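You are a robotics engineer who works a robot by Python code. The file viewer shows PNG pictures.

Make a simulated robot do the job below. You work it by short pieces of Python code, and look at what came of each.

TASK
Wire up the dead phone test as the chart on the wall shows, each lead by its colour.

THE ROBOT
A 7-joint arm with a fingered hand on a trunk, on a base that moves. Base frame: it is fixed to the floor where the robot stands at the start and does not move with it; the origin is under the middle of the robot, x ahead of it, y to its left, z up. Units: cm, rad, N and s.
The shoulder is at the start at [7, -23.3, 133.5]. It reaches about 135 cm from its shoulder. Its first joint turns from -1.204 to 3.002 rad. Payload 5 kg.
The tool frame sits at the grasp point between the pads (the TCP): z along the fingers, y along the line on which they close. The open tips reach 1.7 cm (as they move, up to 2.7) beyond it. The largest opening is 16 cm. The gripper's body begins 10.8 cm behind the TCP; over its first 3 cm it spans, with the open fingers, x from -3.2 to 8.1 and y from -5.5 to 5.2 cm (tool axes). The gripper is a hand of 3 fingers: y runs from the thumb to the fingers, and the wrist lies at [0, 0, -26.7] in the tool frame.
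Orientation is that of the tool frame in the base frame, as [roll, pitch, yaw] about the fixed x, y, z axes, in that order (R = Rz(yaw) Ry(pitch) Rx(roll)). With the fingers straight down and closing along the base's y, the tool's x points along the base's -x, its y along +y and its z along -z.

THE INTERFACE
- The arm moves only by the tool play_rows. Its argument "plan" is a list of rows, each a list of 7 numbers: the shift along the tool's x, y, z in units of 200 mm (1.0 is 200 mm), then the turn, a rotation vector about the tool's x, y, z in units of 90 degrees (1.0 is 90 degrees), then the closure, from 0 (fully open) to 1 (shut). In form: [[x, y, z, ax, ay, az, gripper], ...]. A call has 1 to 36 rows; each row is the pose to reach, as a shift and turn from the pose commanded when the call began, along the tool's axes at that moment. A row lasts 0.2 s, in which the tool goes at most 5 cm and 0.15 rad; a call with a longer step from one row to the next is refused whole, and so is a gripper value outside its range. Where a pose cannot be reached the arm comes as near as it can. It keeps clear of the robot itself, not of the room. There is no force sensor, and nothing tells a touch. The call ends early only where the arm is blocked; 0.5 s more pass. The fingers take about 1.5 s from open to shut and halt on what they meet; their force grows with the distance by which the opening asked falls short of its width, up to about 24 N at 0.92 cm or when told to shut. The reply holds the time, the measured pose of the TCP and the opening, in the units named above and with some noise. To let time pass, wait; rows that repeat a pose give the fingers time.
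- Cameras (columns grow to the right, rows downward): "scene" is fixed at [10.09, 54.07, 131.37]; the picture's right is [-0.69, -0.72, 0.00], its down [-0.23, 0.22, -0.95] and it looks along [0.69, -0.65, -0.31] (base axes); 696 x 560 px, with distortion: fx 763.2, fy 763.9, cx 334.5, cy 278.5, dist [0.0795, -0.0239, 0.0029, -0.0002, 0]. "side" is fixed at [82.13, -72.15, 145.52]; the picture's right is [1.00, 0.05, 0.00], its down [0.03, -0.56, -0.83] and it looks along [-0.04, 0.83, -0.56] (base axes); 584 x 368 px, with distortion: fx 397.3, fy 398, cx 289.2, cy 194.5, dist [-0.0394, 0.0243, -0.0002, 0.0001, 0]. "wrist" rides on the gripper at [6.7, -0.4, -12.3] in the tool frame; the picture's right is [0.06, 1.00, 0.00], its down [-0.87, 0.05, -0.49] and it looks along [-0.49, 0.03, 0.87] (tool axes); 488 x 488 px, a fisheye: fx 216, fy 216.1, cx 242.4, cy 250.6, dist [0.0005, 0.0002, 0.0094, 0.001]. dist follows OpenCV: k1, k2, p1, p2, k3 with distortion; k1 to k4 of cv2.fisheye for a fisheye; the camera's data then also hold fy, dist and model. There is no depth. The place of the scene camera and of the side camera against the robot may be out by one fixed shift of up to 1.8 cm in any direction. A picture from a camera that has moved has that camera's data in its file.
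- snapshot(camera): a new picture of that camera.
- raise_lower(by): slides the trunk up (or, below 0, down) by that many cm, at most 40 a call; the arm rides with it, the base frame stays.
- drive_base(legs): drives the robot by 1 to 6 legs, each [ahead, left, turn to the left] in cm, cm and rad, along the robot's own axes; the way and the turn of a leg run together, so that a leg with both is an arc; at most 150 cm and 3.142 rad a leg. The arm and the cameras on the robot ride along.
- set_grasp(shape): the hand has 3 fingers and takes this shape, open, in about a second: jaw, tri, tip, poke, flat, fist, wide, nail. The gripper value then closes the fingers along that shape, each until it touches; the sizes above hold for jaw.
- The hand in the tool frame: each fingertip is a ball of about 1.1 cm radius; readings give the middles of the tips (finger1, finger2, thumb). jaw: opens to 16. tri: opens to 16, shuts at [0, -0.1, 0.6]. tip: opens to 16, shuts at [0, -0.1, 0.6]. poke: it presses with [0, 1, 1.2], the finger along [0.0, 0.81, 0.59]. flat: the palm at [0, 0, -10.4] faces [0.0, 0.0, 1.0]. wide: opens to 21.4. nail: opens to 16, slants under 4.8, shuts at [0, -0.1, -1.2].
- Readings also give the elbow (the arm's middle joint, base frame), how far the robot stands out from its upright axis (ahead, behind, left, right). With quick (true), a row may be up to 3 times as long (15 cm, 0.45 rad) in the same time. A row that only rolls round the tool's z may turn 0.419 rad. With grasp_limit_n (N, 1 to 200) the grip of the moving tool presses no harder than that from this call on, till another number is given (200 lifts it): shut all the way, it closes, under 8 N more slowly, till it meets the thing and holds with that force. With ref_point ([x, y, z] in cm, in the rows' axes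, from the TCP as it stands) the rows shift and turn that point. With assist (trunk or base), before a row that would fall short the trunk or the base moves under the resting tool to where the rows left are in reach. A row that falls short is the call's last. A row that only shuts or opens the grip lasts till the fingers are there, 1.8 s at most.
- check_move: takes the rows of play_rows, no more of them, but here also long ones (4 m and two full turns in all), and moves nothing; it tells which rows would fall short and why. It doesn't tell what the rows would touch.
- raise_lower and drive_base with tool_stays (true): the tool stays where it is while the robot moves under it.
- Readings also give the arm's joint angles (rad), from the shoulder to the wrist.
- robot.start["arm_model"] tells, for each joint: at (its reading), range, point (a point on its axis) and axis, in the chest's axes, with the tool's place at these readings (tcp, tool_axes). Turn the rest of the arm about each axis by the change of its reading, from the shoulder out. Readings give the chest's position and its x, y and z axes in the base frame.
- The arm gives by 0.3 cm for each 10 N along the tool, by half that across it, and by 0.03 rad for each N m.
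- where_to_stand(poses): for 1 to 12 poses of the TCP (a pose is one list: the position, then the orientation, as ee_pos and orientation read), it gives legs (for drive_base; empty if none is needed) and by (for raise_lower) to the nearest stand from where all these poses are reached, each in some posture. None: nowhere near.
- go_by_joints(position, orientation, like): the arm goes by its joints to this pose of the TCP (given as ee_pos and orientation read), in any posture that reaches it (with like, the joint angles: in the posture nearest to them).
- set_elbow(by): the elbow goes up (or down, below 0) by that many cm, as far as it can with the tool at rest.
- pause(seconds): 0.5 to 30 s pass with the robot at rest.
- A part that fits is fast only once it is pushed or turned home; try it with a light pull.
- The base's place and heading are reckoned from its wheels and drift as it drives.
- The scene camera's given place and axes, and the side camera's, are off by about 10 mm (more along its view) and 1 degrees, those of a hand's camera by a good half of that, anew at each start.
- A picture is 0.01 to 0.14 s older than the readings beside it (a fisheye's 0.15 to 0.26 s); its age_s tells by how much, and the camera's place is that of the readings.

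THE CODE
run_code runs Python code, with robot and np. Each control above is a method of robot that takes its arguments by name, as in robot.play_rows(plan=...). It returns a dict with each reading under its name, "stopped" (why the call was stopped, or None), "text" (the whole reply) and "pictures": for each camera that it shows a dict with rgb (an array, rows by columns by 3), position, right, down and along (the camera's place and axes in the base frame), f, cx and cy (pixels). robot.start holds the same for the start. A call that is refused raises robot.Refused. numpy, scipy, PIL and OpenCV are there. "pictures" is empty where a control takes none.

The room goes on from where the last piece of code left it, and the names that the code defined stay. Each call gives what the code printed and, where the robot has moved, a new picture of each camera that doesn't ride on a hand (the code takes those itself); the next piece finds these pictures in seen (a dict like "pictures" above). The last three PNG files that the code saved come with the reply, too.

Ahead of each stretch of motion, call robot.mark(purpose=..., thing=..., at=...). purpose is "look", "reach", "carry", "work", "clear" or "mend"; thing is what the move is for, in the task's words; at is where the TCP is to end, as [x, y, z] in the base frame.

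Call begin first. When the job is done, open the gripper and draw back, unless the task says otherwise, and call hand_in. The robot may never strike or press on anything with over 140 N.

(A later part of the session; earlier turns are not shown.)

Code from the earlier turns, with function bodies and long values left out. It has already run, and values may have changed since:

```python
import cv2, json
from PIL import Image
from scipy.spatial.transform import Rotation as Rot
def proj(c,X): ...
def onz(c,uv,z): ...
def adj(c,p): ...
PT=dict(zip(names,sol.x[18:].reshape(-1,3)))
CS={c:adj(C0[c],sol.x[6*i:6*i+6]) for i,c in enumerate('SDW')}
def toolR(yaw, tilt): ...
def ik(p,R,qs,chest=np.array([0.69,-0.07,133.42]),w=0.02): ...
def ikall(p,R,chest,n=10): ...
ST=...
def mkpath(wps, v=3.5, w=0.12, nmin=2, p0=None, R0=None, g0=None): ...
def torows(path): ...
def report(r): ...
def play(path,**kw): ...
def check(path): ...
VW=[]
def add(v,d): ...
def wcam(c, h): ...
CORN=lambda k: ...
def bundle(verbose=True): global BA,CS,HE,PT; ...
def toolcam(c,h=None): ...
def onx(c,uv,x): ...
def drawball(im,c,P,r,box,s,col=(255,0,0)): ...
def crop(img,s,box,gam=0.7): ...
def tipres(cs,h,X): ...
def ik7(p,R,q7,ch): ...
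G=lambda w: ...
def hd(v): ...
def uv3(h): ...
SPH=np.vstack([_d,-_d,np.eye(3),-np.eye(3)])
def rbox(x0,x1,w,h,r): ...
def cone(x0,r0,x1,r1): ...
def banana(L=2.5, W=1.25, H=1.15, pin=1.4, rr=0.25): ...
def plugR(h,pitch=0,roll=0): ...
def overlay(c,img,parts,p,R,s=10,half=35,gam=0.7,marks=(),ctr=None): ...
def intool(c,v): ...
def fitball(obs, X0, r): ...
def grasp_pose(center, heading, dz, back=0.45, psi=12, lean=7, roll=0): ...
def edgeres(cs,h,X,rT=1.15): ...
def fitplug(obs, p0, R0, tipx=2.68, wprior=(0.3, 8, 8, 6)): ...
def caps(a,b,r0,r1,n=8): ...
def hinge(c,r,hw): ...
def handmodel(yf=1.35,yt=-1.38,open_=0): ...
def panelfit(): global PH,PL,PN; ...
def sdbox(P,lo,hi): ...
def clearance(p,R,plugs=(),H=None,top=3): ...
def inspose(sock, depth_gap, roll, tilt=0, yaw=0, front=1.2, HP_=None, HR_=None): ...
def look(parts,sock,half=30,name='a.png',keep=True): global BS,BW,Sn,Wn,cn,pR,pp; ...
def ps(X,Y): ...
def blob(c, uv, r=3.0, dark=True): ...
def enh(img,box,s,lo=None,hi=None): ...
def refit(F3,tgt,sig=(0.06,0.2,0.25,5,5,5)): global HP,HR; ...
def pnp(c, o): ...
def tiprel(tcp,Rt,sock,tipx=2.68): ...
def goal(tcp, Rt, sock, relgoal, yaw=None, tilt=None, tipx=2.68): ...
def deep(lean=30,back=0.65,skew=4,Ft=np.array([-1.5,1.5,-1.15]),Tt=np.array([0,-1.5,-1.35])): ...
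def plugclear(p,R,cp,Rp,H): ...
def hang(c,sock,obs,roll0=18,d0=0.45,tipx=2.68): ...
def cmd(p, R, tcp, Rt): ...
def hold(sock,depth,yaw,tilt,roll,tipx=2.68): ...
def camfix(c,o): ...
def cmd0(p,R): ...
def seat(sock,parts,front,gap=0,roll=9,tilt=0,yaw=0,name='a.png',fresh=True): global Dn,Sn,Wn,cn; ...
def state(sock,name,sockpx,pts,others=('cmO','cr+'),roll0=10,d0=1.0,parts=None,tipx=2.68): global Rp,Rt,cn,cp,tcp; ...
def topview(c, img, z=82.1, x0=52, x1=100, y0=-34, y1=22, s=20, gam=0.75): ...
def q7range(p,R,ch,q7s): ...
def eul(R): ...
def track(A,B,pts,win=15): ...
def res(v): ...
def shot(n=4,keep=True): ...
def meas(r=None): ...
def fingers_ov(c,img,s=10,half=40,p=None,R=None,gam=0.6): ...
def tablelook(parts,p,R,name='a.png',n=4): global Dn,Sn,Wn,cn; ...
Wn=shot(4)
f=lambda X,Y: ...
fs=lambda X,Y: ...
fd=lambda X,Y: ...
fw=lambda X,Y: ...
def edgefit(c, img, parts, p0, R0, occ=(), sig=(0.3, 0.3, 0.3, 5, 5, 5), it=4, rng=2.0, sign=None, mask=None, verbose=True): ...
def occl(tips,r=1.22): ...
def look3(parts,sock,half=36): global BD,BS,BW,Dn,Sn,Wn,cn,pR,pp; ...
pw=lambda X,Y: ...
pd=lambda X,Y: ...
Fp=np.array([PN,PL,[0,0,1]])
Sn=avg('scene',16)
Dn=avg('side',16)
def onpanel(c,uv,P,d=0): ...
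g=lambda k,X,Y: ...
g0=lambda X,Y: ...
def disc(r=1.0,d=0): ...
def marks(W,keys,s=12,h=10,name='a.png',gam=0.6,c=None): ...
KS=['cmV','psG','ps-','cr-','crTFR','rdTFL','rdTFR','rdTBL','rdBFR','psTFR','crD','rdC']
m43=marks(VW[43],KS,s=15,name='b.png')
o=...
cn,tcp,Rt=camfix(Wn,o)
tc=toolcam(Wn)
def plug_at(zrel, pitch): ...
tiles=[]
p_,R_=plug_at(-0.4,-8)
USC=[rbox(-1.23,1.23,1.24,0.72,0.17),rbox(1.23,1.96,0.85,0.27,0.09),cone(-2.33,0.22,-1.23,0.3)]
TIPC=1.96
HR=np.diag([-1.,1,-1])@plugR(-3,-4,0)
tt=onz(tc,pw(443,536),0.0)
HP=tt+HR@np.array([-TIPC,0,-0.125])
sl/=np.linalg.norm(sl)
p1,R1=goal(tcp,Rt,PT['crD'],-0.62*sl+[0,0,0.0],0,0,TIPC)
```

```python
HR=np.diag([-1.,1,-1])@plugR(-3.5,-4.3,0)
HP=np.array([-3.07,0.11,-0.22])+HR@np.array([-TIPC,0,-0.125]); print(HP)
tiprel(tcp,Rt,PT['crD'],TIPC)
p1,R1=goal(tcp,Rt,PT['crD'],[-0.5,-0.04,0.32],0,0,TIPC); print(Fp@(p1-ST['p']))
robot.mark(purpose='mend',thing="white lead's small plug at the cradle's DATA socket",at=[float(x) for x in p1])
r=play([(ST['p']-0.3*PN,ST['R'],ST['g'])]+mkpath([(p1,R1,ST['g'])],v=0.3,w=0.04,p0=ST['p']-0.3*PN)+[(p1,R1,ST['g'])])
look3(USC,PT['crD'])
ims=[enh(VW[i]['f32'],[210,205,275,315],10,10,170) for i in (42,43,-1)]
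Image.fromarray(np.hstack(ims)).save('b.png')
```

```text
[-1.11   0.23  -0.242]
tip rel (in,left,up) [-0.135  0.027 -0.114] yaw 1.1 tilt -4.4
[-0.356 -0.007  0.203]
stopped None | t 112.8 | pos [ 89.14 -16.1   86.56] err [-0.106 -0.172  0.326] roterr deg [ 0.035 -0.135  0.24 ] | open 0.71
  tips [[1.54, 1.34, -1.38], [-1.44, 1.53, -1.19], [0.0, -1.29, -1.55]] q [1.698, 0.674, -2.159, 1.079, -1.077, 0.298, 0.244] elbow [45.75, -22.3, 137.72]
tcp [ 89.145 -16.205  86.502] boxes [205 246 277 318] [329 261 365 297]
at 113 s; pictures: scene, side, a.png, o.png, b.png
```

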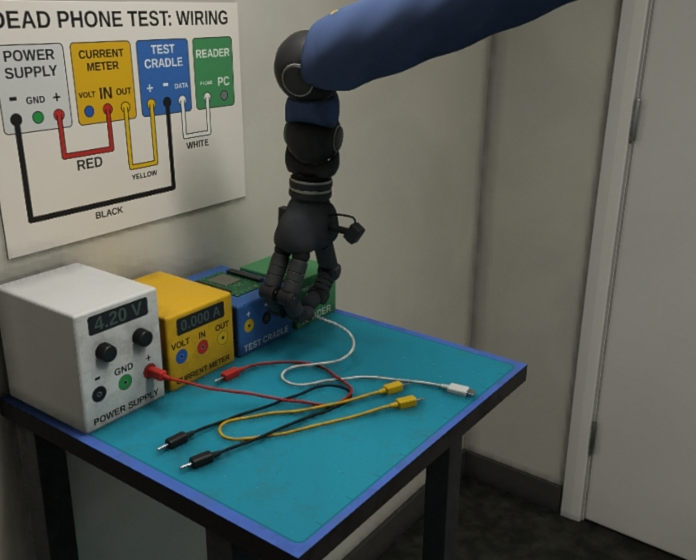

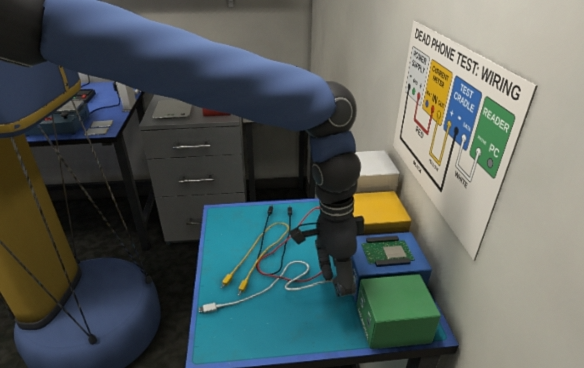

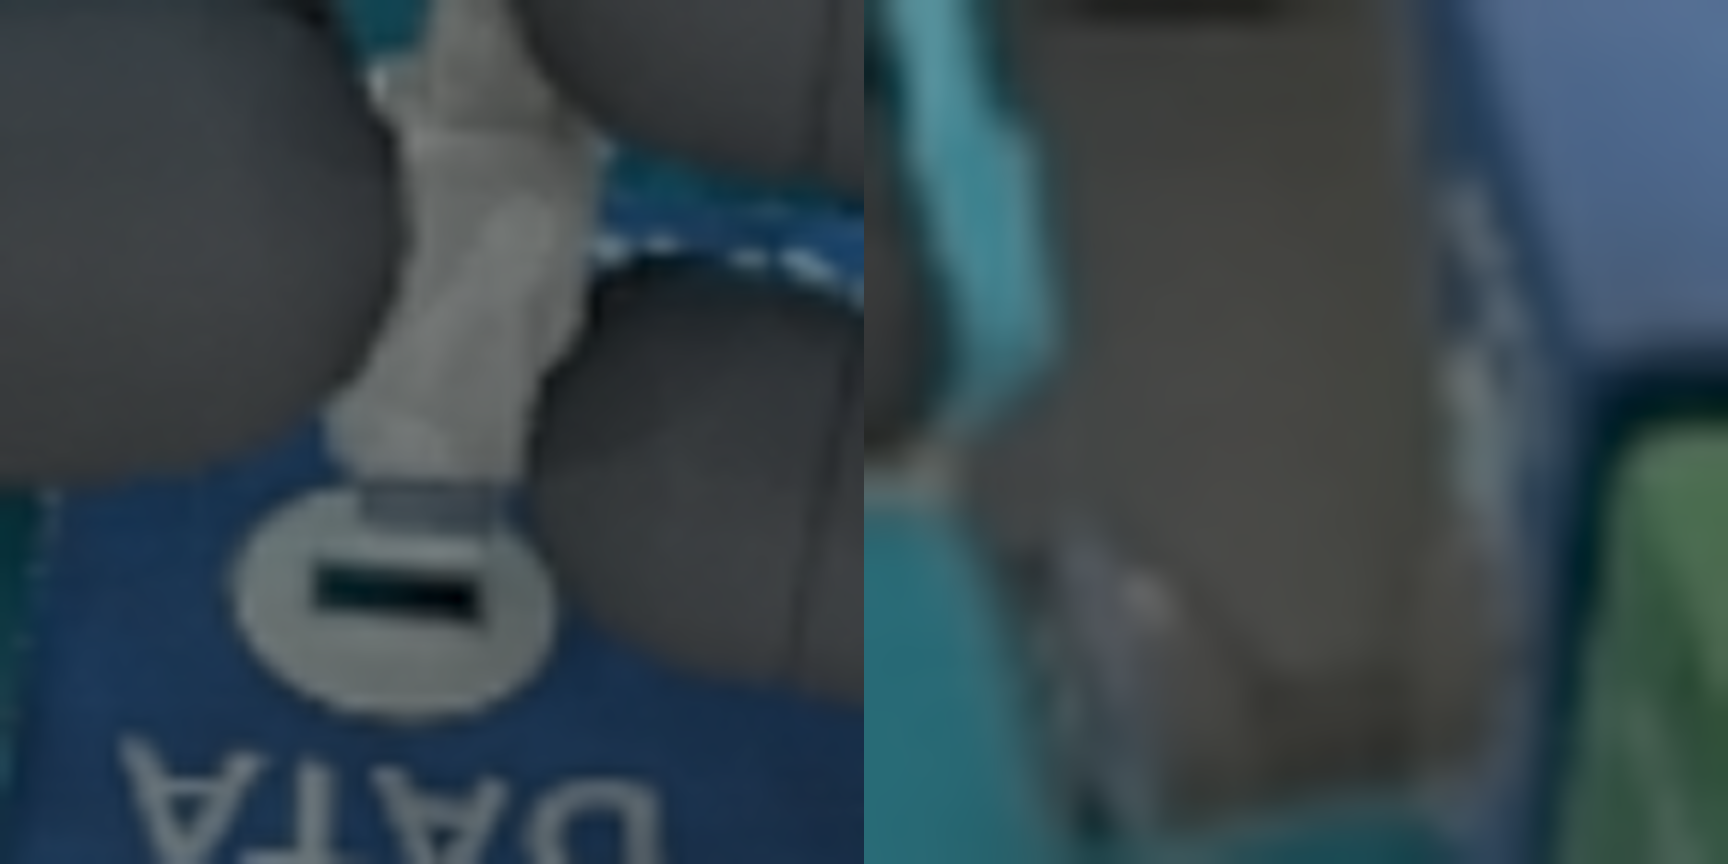

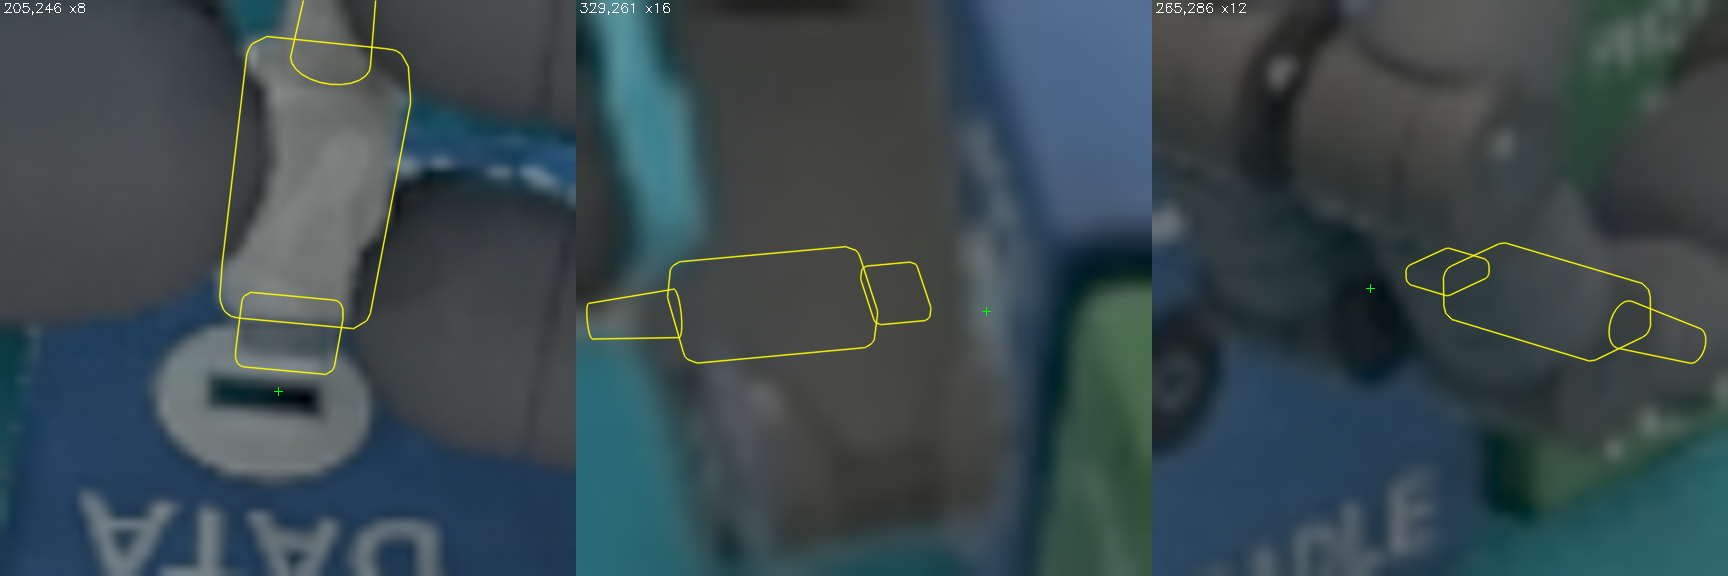

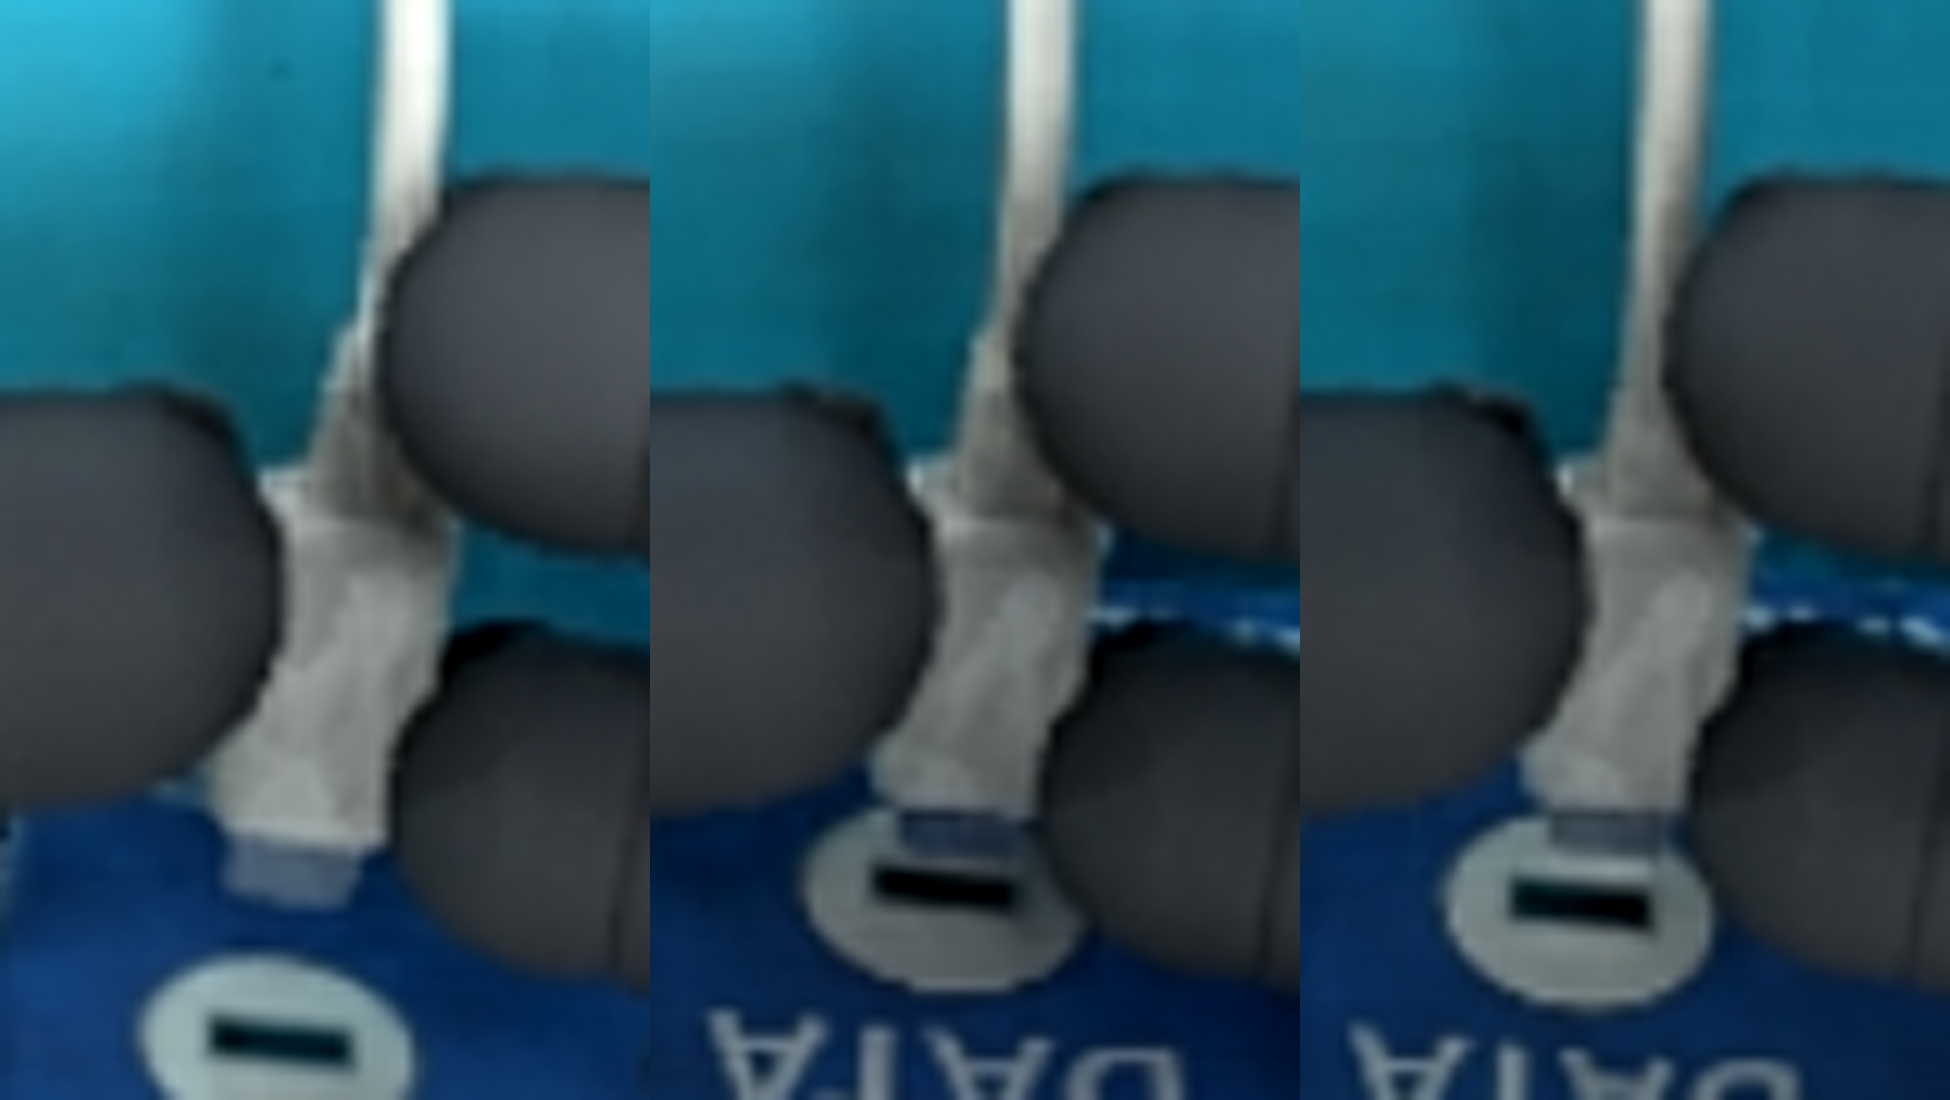

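```python
Wn=shot(16,keep=False); tc=toolcam(Wn)
m=marks(Wn,['cmV','psG','ps-','rdTFR','crD','cr-'],s=15,name='a.png')
Image.fromarray(np.hstack([enh(Wn['f32'],[218,272,258,308],22,50,135),enh(Wn['f32'][...,2:3].repeat(3,2)-Wn['f32'][...,0:1].repeat(3,2),[218,272,258,308],22,0,40)])).save('b.png')
tiles=[]
for yw,pt,rl in[(-1,-4,-3.5),(-1,-8,-3.5),(-1,-12,-3.5)]:
    R=np.diag([-1.,1,-1])@plugR(yw,pt,rl); e=onz(tc,g(2,1612,812),-0.2-0.36); P=e-R@np.array([1.2,0,0.33]); print(P,P+R[:,0]*TIPC,P-R[:,0]*2.33)
    tiles.append(overlay(tc,Wn['f32'],USC,P,R,9,36,0.7))
Image.fromarray(np.hstack(tiles)).save('o.png')
```

```text
[-0.991  0.124 -0.315] [-2.946  0.089 -0.178] [ 1.333  0.164 -0.478]
[-0.977  0.124 -0.401] [-2.918  0.09  -0.128] [ 1.33   0.164 -0.725]
[-0.969  0.124 -0.487] [-2.886  0.091 -0.08 ] [ 1.31   0.164 -0.972]
at 113 s; pictures: a.png, b.png, o.png
```

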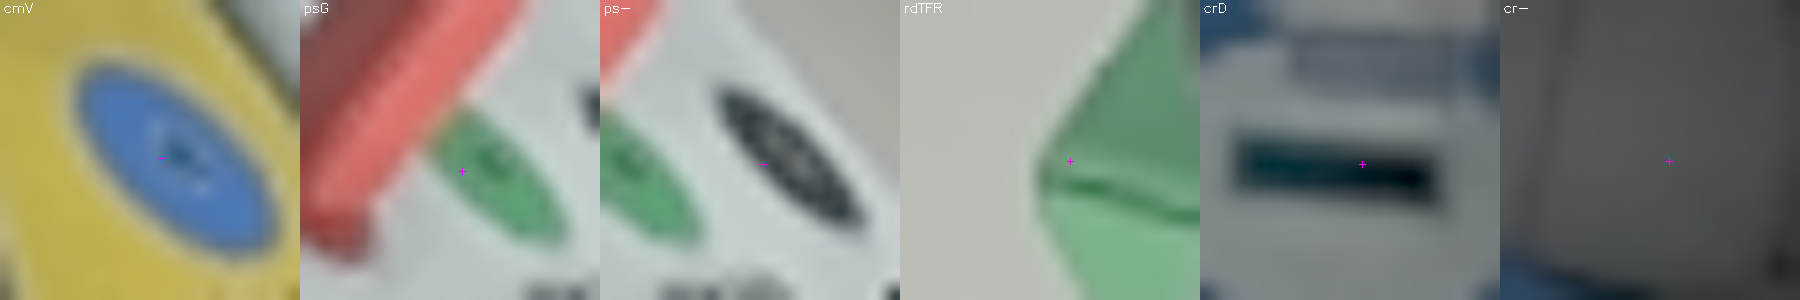

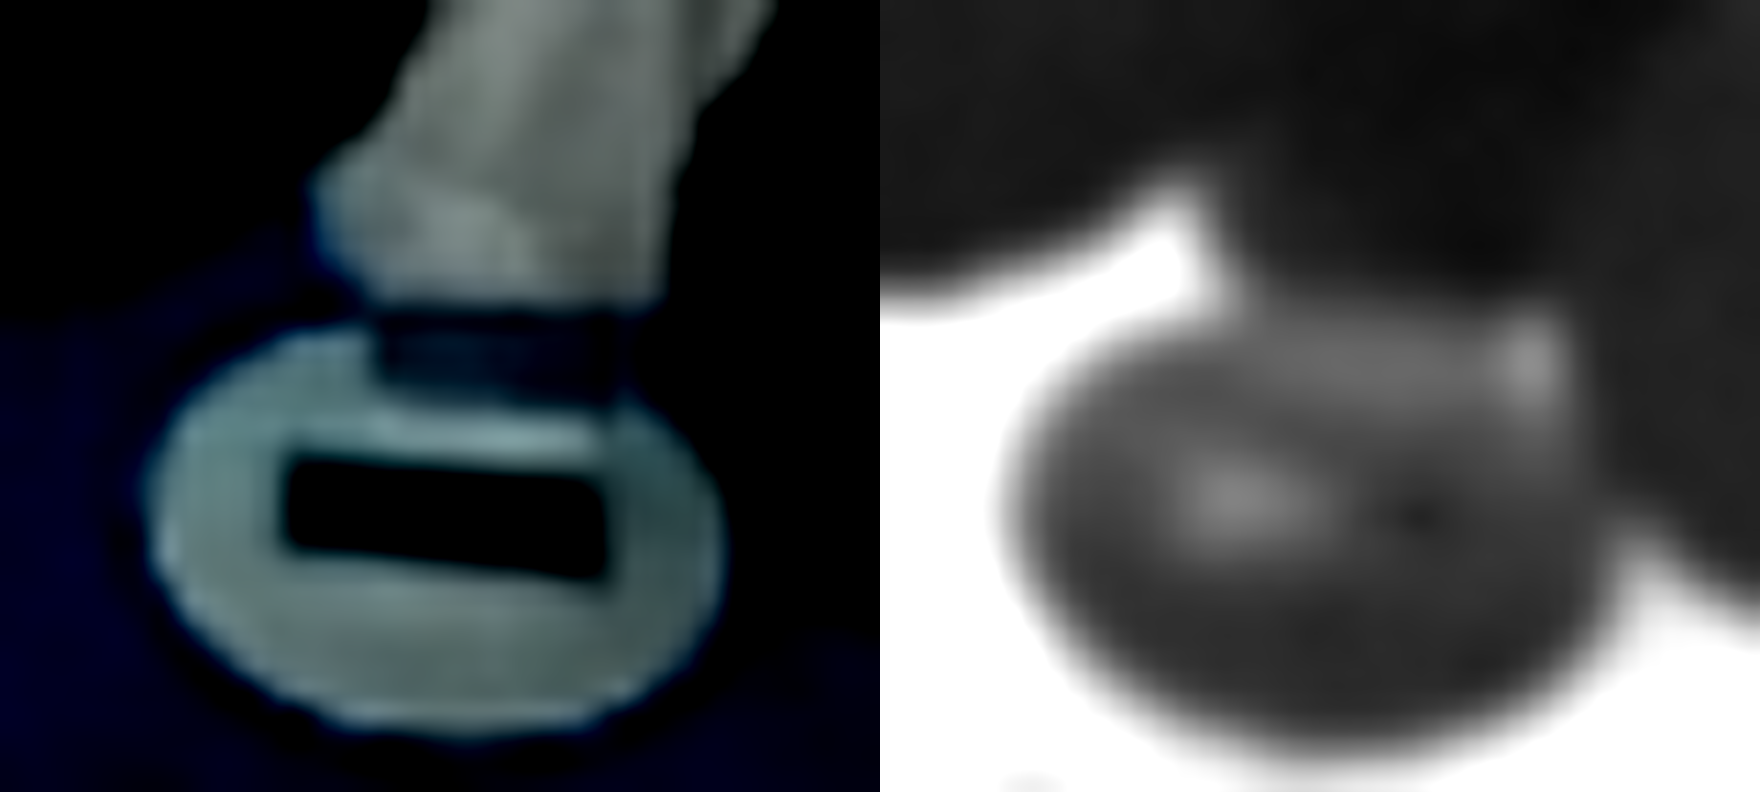

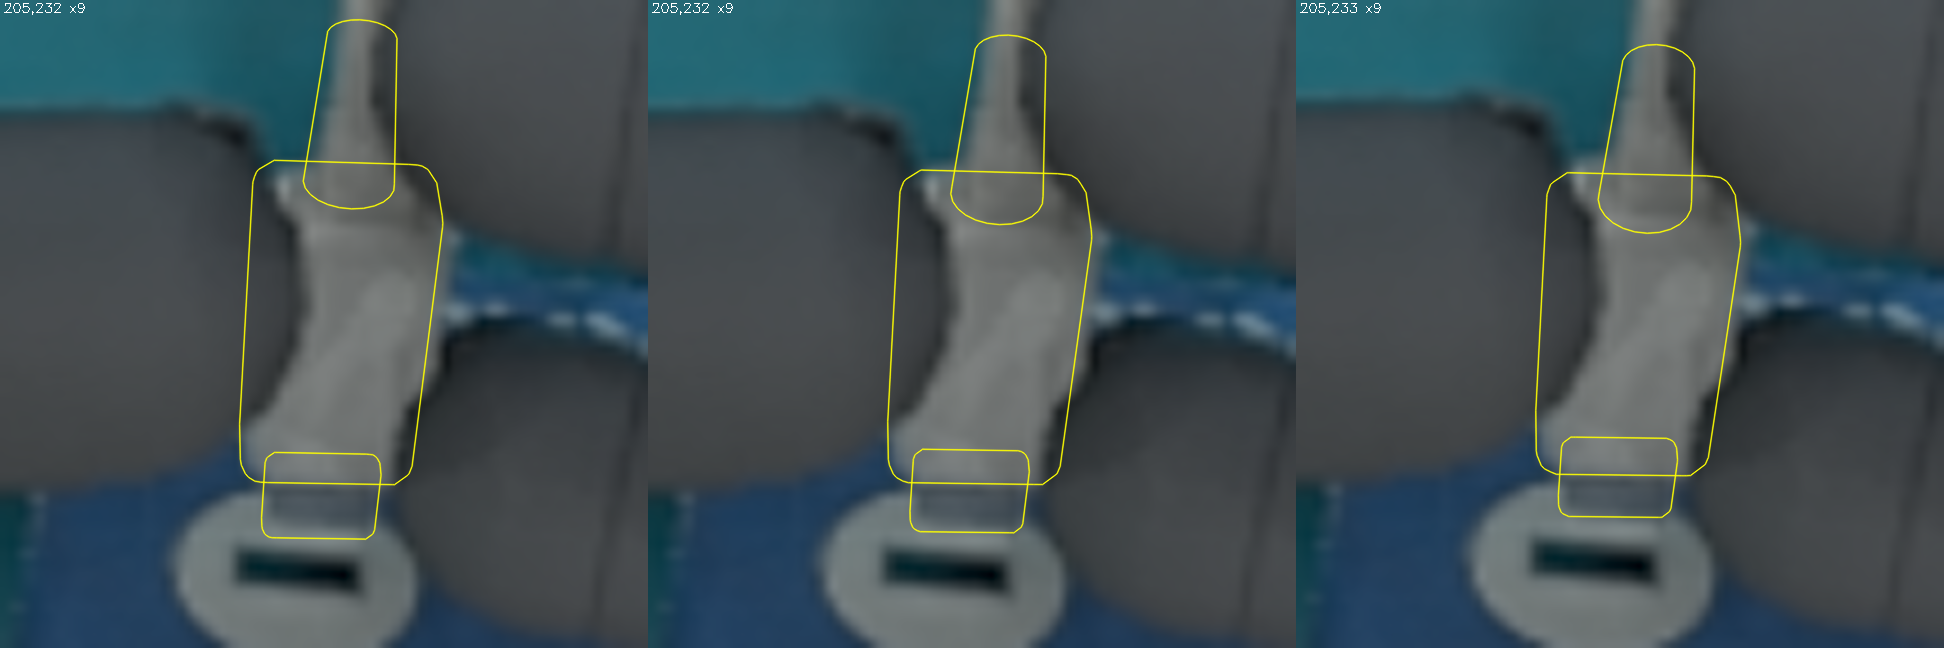

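```python
from scipy.ndimage import map_coordinates
def rowedge(img,us,v0,v1,sign=-1,ch=0):
    out=[]
    for u in us:
        s_=np.linspace(v0,v1,int((v1-v0)*10)+1); gg=map_coordinates(img[...,ch],[s_,np.full_like(s_,u)],order=3); dg=sign*np.gradient(gg,s_); j=dg.argmax(); w=np.clip(dg-0.5*dg[j],0,None)*(np.abs(s_-s_[j])<1.5); out.append(w@s_/w.sum())
    k=np.polyfit(us,out,1); return np.array(out).round(2),round(np.degrees(np.arctan(k[0])),1),round(np.mean(out),2)
print('table',rowedge(VW[39]['f32'],np.arange(229,239),286,292), rowedge(VW[39]['f32'],np.arange(228,237),292.5,298))
print('41',rowedge(VW[41]['f32'],np.arange(234,244),286.5,292), rowedge(VW[41]['f32'],np.arange(234,243),292.5,298))
print('42',rowedge(VW[42]['f32'],np.arange(234,244),286.5,292), rowedge(VW[42]['f32'],np.arange(234,243),292.5,298))
print('43',rowedge(VW[43]['f32'],np.arange(236,245),283,289))
print('now',rowedge(Wn['f32'],np.arange(236,245),283,288.5), 'rear',rowedge(Wn['f32'],np.arange(240,247),254,260,1))
print('42 rear',rowedge(VW[42]['f32'],np.arange(240,247),254,260,1))
def slope(yw,pt,rl,P,tc_=None):
    R=np.diag([-1.,1,-1])@plugR(yw,pt,rl); a=proj(tc_ or tc,[P+R@[1.2,-.35,.33],P+R@[1.2,.35,.33]]); d=a[1]-a[0]; return round(np.degrees(np.arctan2(d[1],d[0])),1)
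print('model table',slope(-10.5,1,-1.5,np.array([-1.1,-0.1,-0.4])),'42',[slope(-5.2,0,r_,np.array([-1.1,0.17,-0.3])) for r_ in (0,-3)],'now',[slope(-3.5,-7,r_,np.array([-1.05,0.2,-0.25])) for r_ in (0,-4,-8,-12)])
tiles=[]
for yw,pt,rl in[(-3.5,-6,-4),(-3.5,-6,-10),(-3.5,-6,-18)]:
    R=np.diag([-1.,1,-1])@plugR(yw,pt,rl); e=onz(tc,np.array([239.9,291.9]),-0.17); P=e-R@np.array([1.93,0,0.12]); print(P,P+R[:,0]*TIPC,P-R[:,0]*2.33)
    tiles.append(overlay(tc,Wn['f32'],USC,P,R,9,36,0.7))
Image.fromarray(np.hstack(tiles)).save('o.png')
```

```text
table (array([287.55, 287.63, 287.74, 287.74, 288.46, 288.92, 288.98, 288.98, 289.06, 289.19]), np.float64(12.0), np.float64(288.43)) (array([293.78, 293.94, 294.19, 294.3 , 294.87, 295.11, 295.17, 295.2 , 295.25]), np.float64(11.7), np.float64(294.64))
41 (array([287.8 , 288.28, 288.96, 288.98, 289.02, 289.1 , 289.11, 289.26, 289.37, 289.99]), np.float64(10.1), np.float64(288.99)) (array([294.29, 294.8 , 295.22, 295.22, 295.25, 295.29, 295.32, 295.46, 295.57]), np.float64(7.0), np.float64(295.16))
42 (array([287.77, 287.77, 288.02, 288.43, 288.58, 288.74, 288.96, 288.99, 289.08, 289.17]), np.float64(9.8), np.float64(288.55)) (array([293.88, 294.07, 294.08, 294.79, 295.11, 295.18, 295.22, 295.28, 295.31]), np.float64(11.3), np.float64(294.77))
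43 (array([285.38, 285.39, 285.38, 285.38, 285.41, 285.42, 285.47, 285.49, 285.55]), np.float64(1.2), np.float64(285.43))
now (array([285.27, 285.24, 285.31, 285.36, 285.38, 285.35, 285.43, 285.47, 285.46]), np.float64(1.6), np.float64(285.36)) rear (array([256.23, 256.31, 256.45, 256.48, 256.5 , 256.54, 256.55]), np.float64(3.0), np.float64(256.44))
42 rear (array([254.23, 256.02, 256.21, 256.34, 256.42, 256.46, 256.56]), np.float64(16.1), np.float64(256.03))
model table 9.9 42 [np.float64(6.6), np.float64(4.7)] now [np.float64(5.3), np.float64(2.4), np.float64(-0.5), np.float64(-3.5)]
[-1.148  0.214 -0.253] [-3.093  0.095 -0.048] [ 1.165  0.356 -0.496]
[-1.147  0.202 -0.254] [-3.093  0.083 -0.049] [ 1.166  0.343 -0.498]
[-1.146  0.186 -0.258] [-3.092  0.067 -0.053] [ 1.166  0.327 -0.502]
at 113 s; pictures: o.png
```

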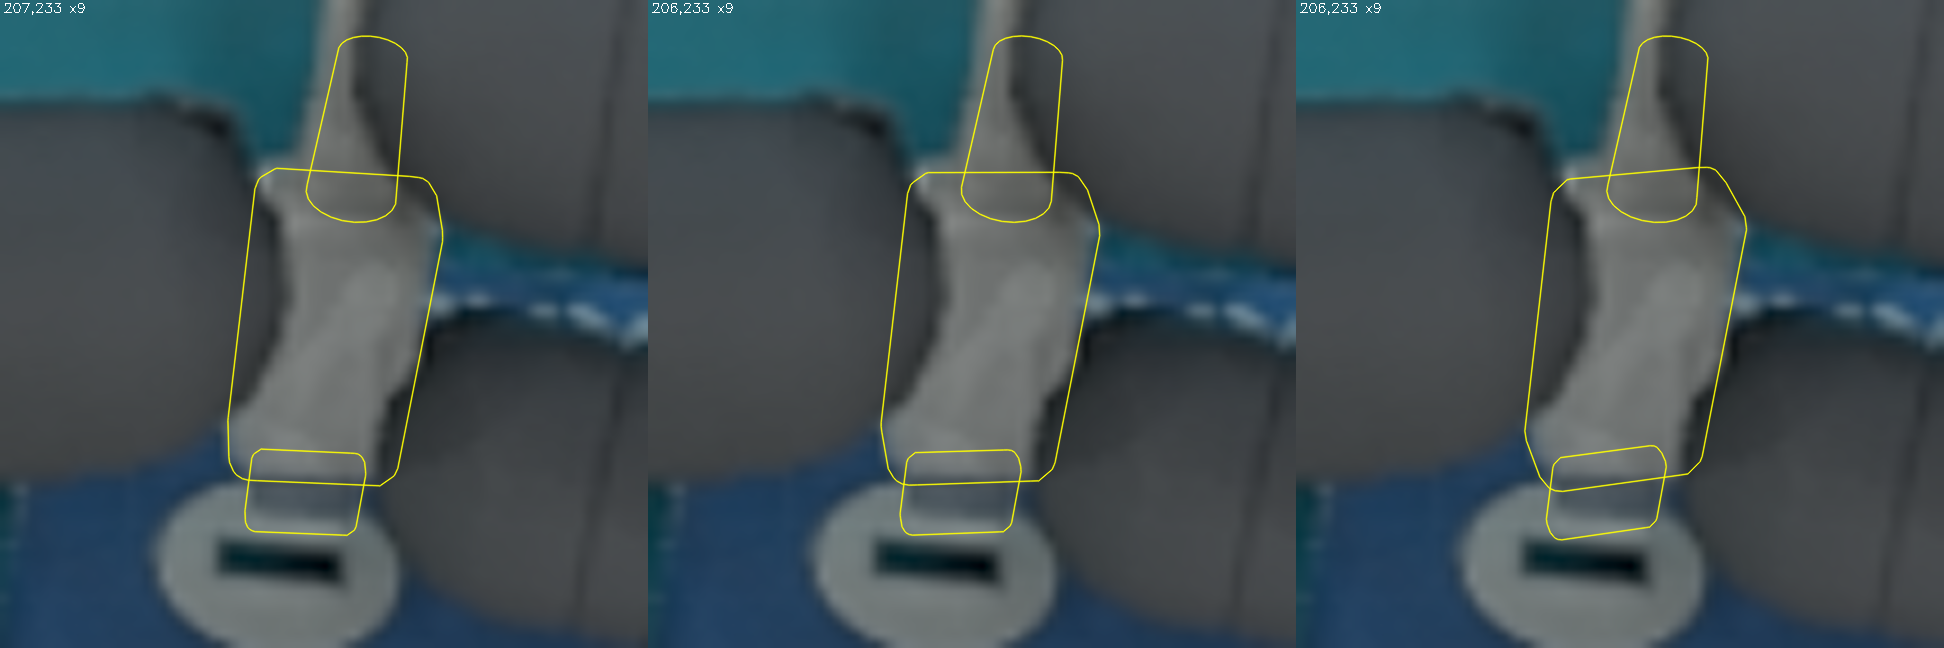

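```python
HR=np.diag([-1.,1,-1])@plugR(-2.7,-5.5,-6); HP=onz(tc,np.array([239.9,291.9]),-0.15)-HR@np.array([1.93,0,0.12]); print(HP)
o={'cmV':m('cmV',182,158),'psG':m('psG',494,163),'rdTFR':m('rdTFR',1040,176),'crD':m('crD',1336,171)}
cn,tcp,Rt=camfix(Wn,o); tiprel(tcp,Rt,PT['crD'],TIPC)
def goal2(tcp,Rt,sock,rel,tipx,yaw=0,tilt=0,roll=0):
    Rp=plugR(PH+yaw,tilt,roll); R=Rp@HR.T; p=np.array(sock)+Fp.T@np.array(rel)-R@(HP+HR[:,0]*tipx); return cmd(p,R,tcp,Rt)
def sight():
    s_=Fp@Rt@(HP+HR[:,0]*TIP-toolcam(Wn)['position']); return s_/np.linalg.norm(s_)
TIP=TIPC; sl=sight(); print(sl)
p1,R1=goal2(tcp,Rt,PT['crD'],[-0.5,0,0.5],TIPC); print(Fp@(p1-ST['p']),Fp@np.degrees(Rot.from_matrix(R1@ST['R'].T).as_rotvec()))
robot.mark(purpose='carry',thing="white lead's small plug to the cradle's DATA socket",at=[float(x) for x in p1])
r=play(mkpath([(p1,R1,ST['g'])],v=0.3,w=0.04)+[(p1,R1,ST['g'])])
look3(USC,PT['crD'])
m=marks(Wn,['cmV','psG','ps-','rdTFR','crD','cr-'],s=15,name='b.png')
```

```text
[-1.163  0.184 -0.216]
shift [ 0.079  0.134 -0.162] res [-0.2 -0.4 -1.9  0.8 -0.5 -0.6  1.5  0.3]
tip rel (in,left,up) [-0.723  0.043  0.293] yaw 1.2 tilt -1.1
[ 0.702  0.068 -0.708]
[0.223 0.054 0.123] [ 5.872 -1.081 -1.22 ]
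stopped None | t 113.9 | pos [ 89.41 -15.92  86.59] err [-0.049 -0.079  0.233] roterr deg [-0.147 -0.046 -0.055] | open 0.71
  tips [[1.54, 1.34, -1.38], [-1.44, 1.53, -1.19], [0.0, -1.29, -1.55]] q [1.676, 0.698, -2.121, 1.045, -1.056, 0.377, 0.232] elbow [45.26, -23.63, 136.66]
tcp [ 89.503 -15.933  86.58 ] boxes [204 243 276 315] [330 261 366 297]
at 114 s; pictures: scene, side, a.png, o.png, b.png
```

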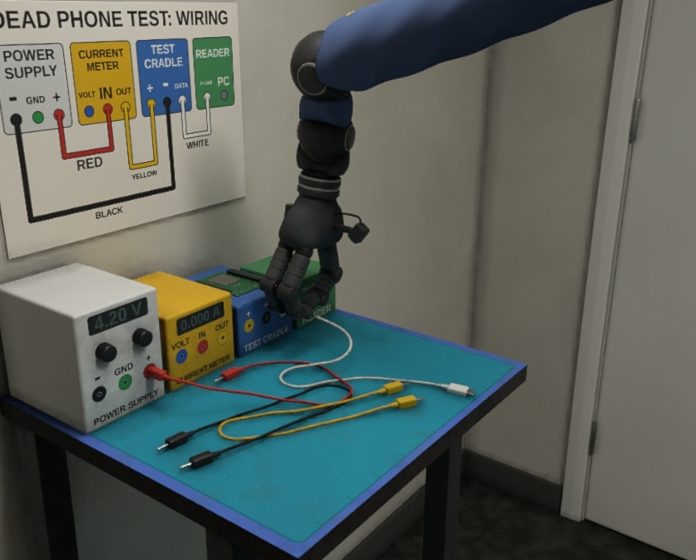

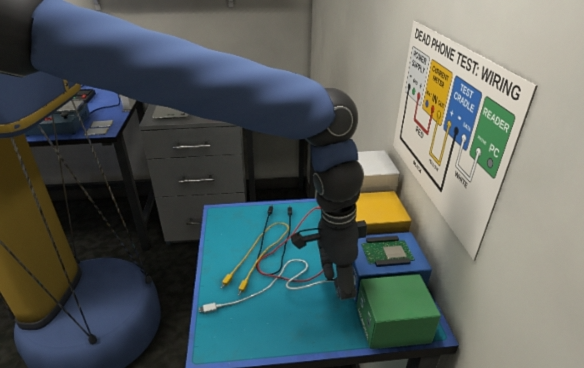

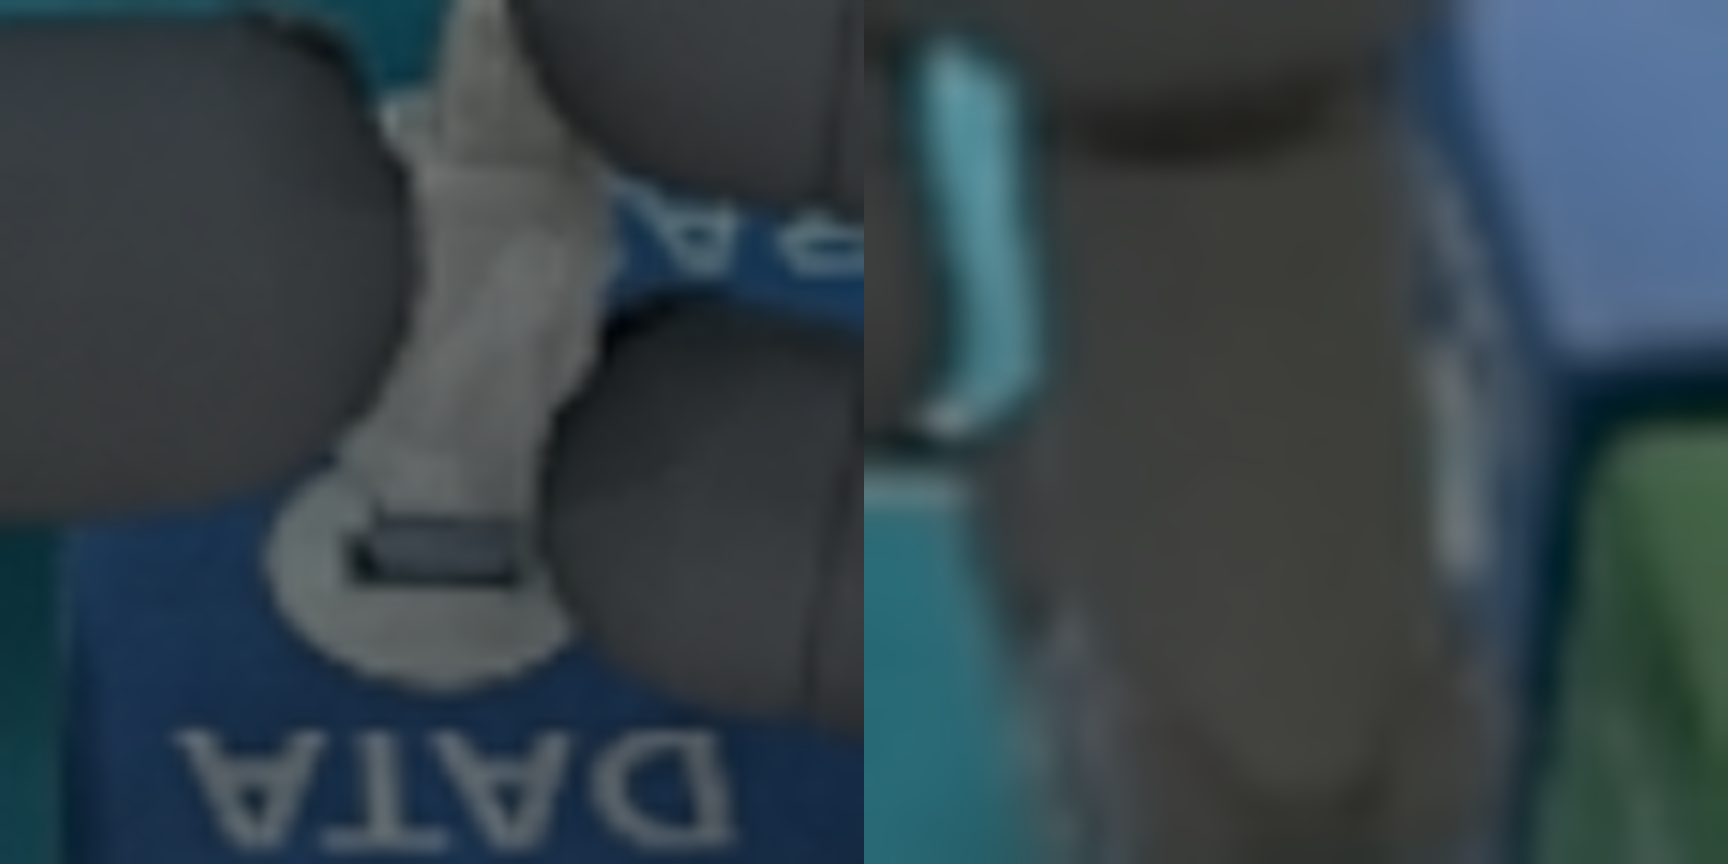

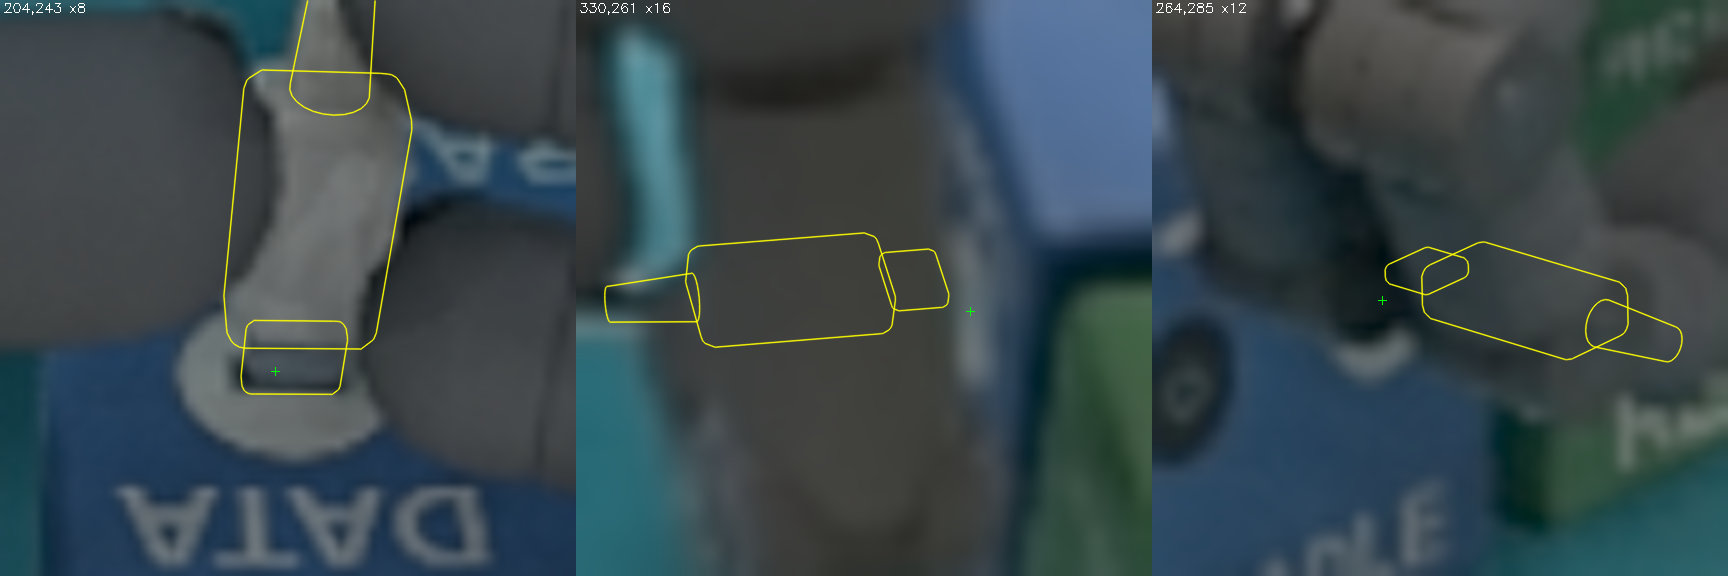

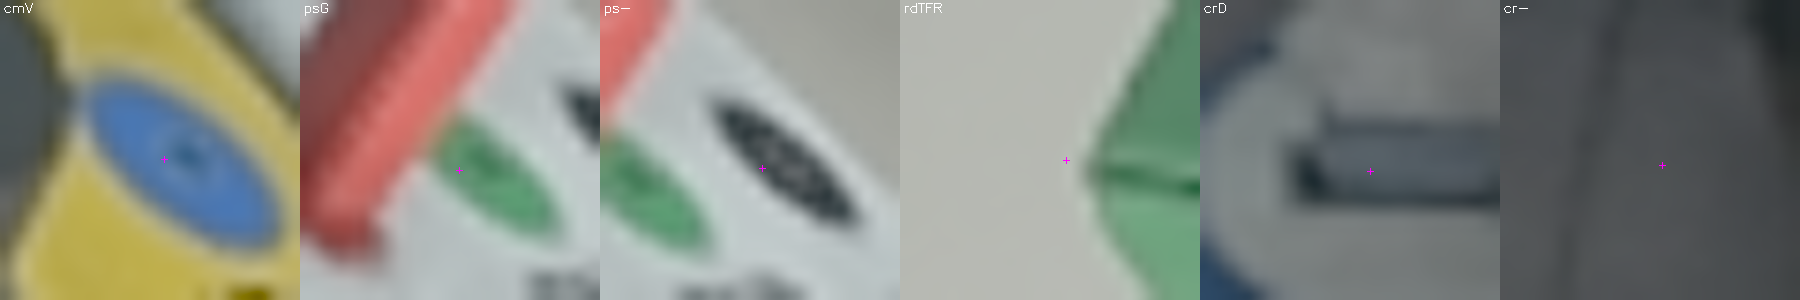

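```python
tc=toolcam(Wn); HR=np.diag([-1.,1,-1])@plugR(-2.7,-6.5,-6); HP=onz(tc,pw(445,573),-0.15)-HR@np.array([1.93,0,0.12]); print(HP)
o={'cmV':m('cmV',187,159),'psG':m('psG',490,168),'rdTFR':m('rdTFR',1084,170),'crD':pw(434,562)}
cn,tcp,Rt=camfix(Wn,o); rel=tiprel(tcp,Rt,PT['crD'],TIPC); sl=sight(); print(sl)
def step(d,n=2,hold=1,**kw):
    p0=ST['p'].copy(); D=Fp.T@np.array(d,float); gq=kw.pop('g',ST['g'])
    return play([(p0+D*(i+1)/n,ST['R'],gq) for i in range(n)]+[(p0+D,ST['R'],gq)]*hold,**kw)
k=(-0.13-rel[0])/sl[0]; d=k*sl+[0,-0.06,0.0]; print(d)
r=step(d,3)
look3(USC,PT['crD'])
m=marks(Wn,['cmV','psG','ps-','rdTFR','crD','cr-'],s=15,name='b.png')
```

```text
[-1.016  0.226 -0.25 ]
shift [ 0.049 -0.112 -0.067] res [ 0.5  0.1 -1.7  0.1 -0.4  0.   0.3 -0.2]
tip rel (in,left,up) [-0.545 -0.048  0.53 ] yaw -0.1 tilt -1.2
[ 0.71   0.123 -0.693]
[ 0.415  0.012 -0.405]
stopped None | t 115.1 | pos [ 89.82 -15.92  86.32] err [-0.047 -0.154  0.368] roterr deg [ 0.054 -0.183  0.133] | open 0.7
  tips [[1.47, 1.33, -1.22], [-1.44, 1.53, -1.19], [0.05, -1.17, -1.52]] q [1.667, 0.689, -2.121, 1.026, -1.049, 0.384, 0.225] elbow [45.39, -23.2, 136.44]
tcp [ 89.776 -16.04   86.221] boxes [205 243 277 315] [330 262 366 298]
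at 115 s; pictures: scene, side, a.png, o.png, b.png
```

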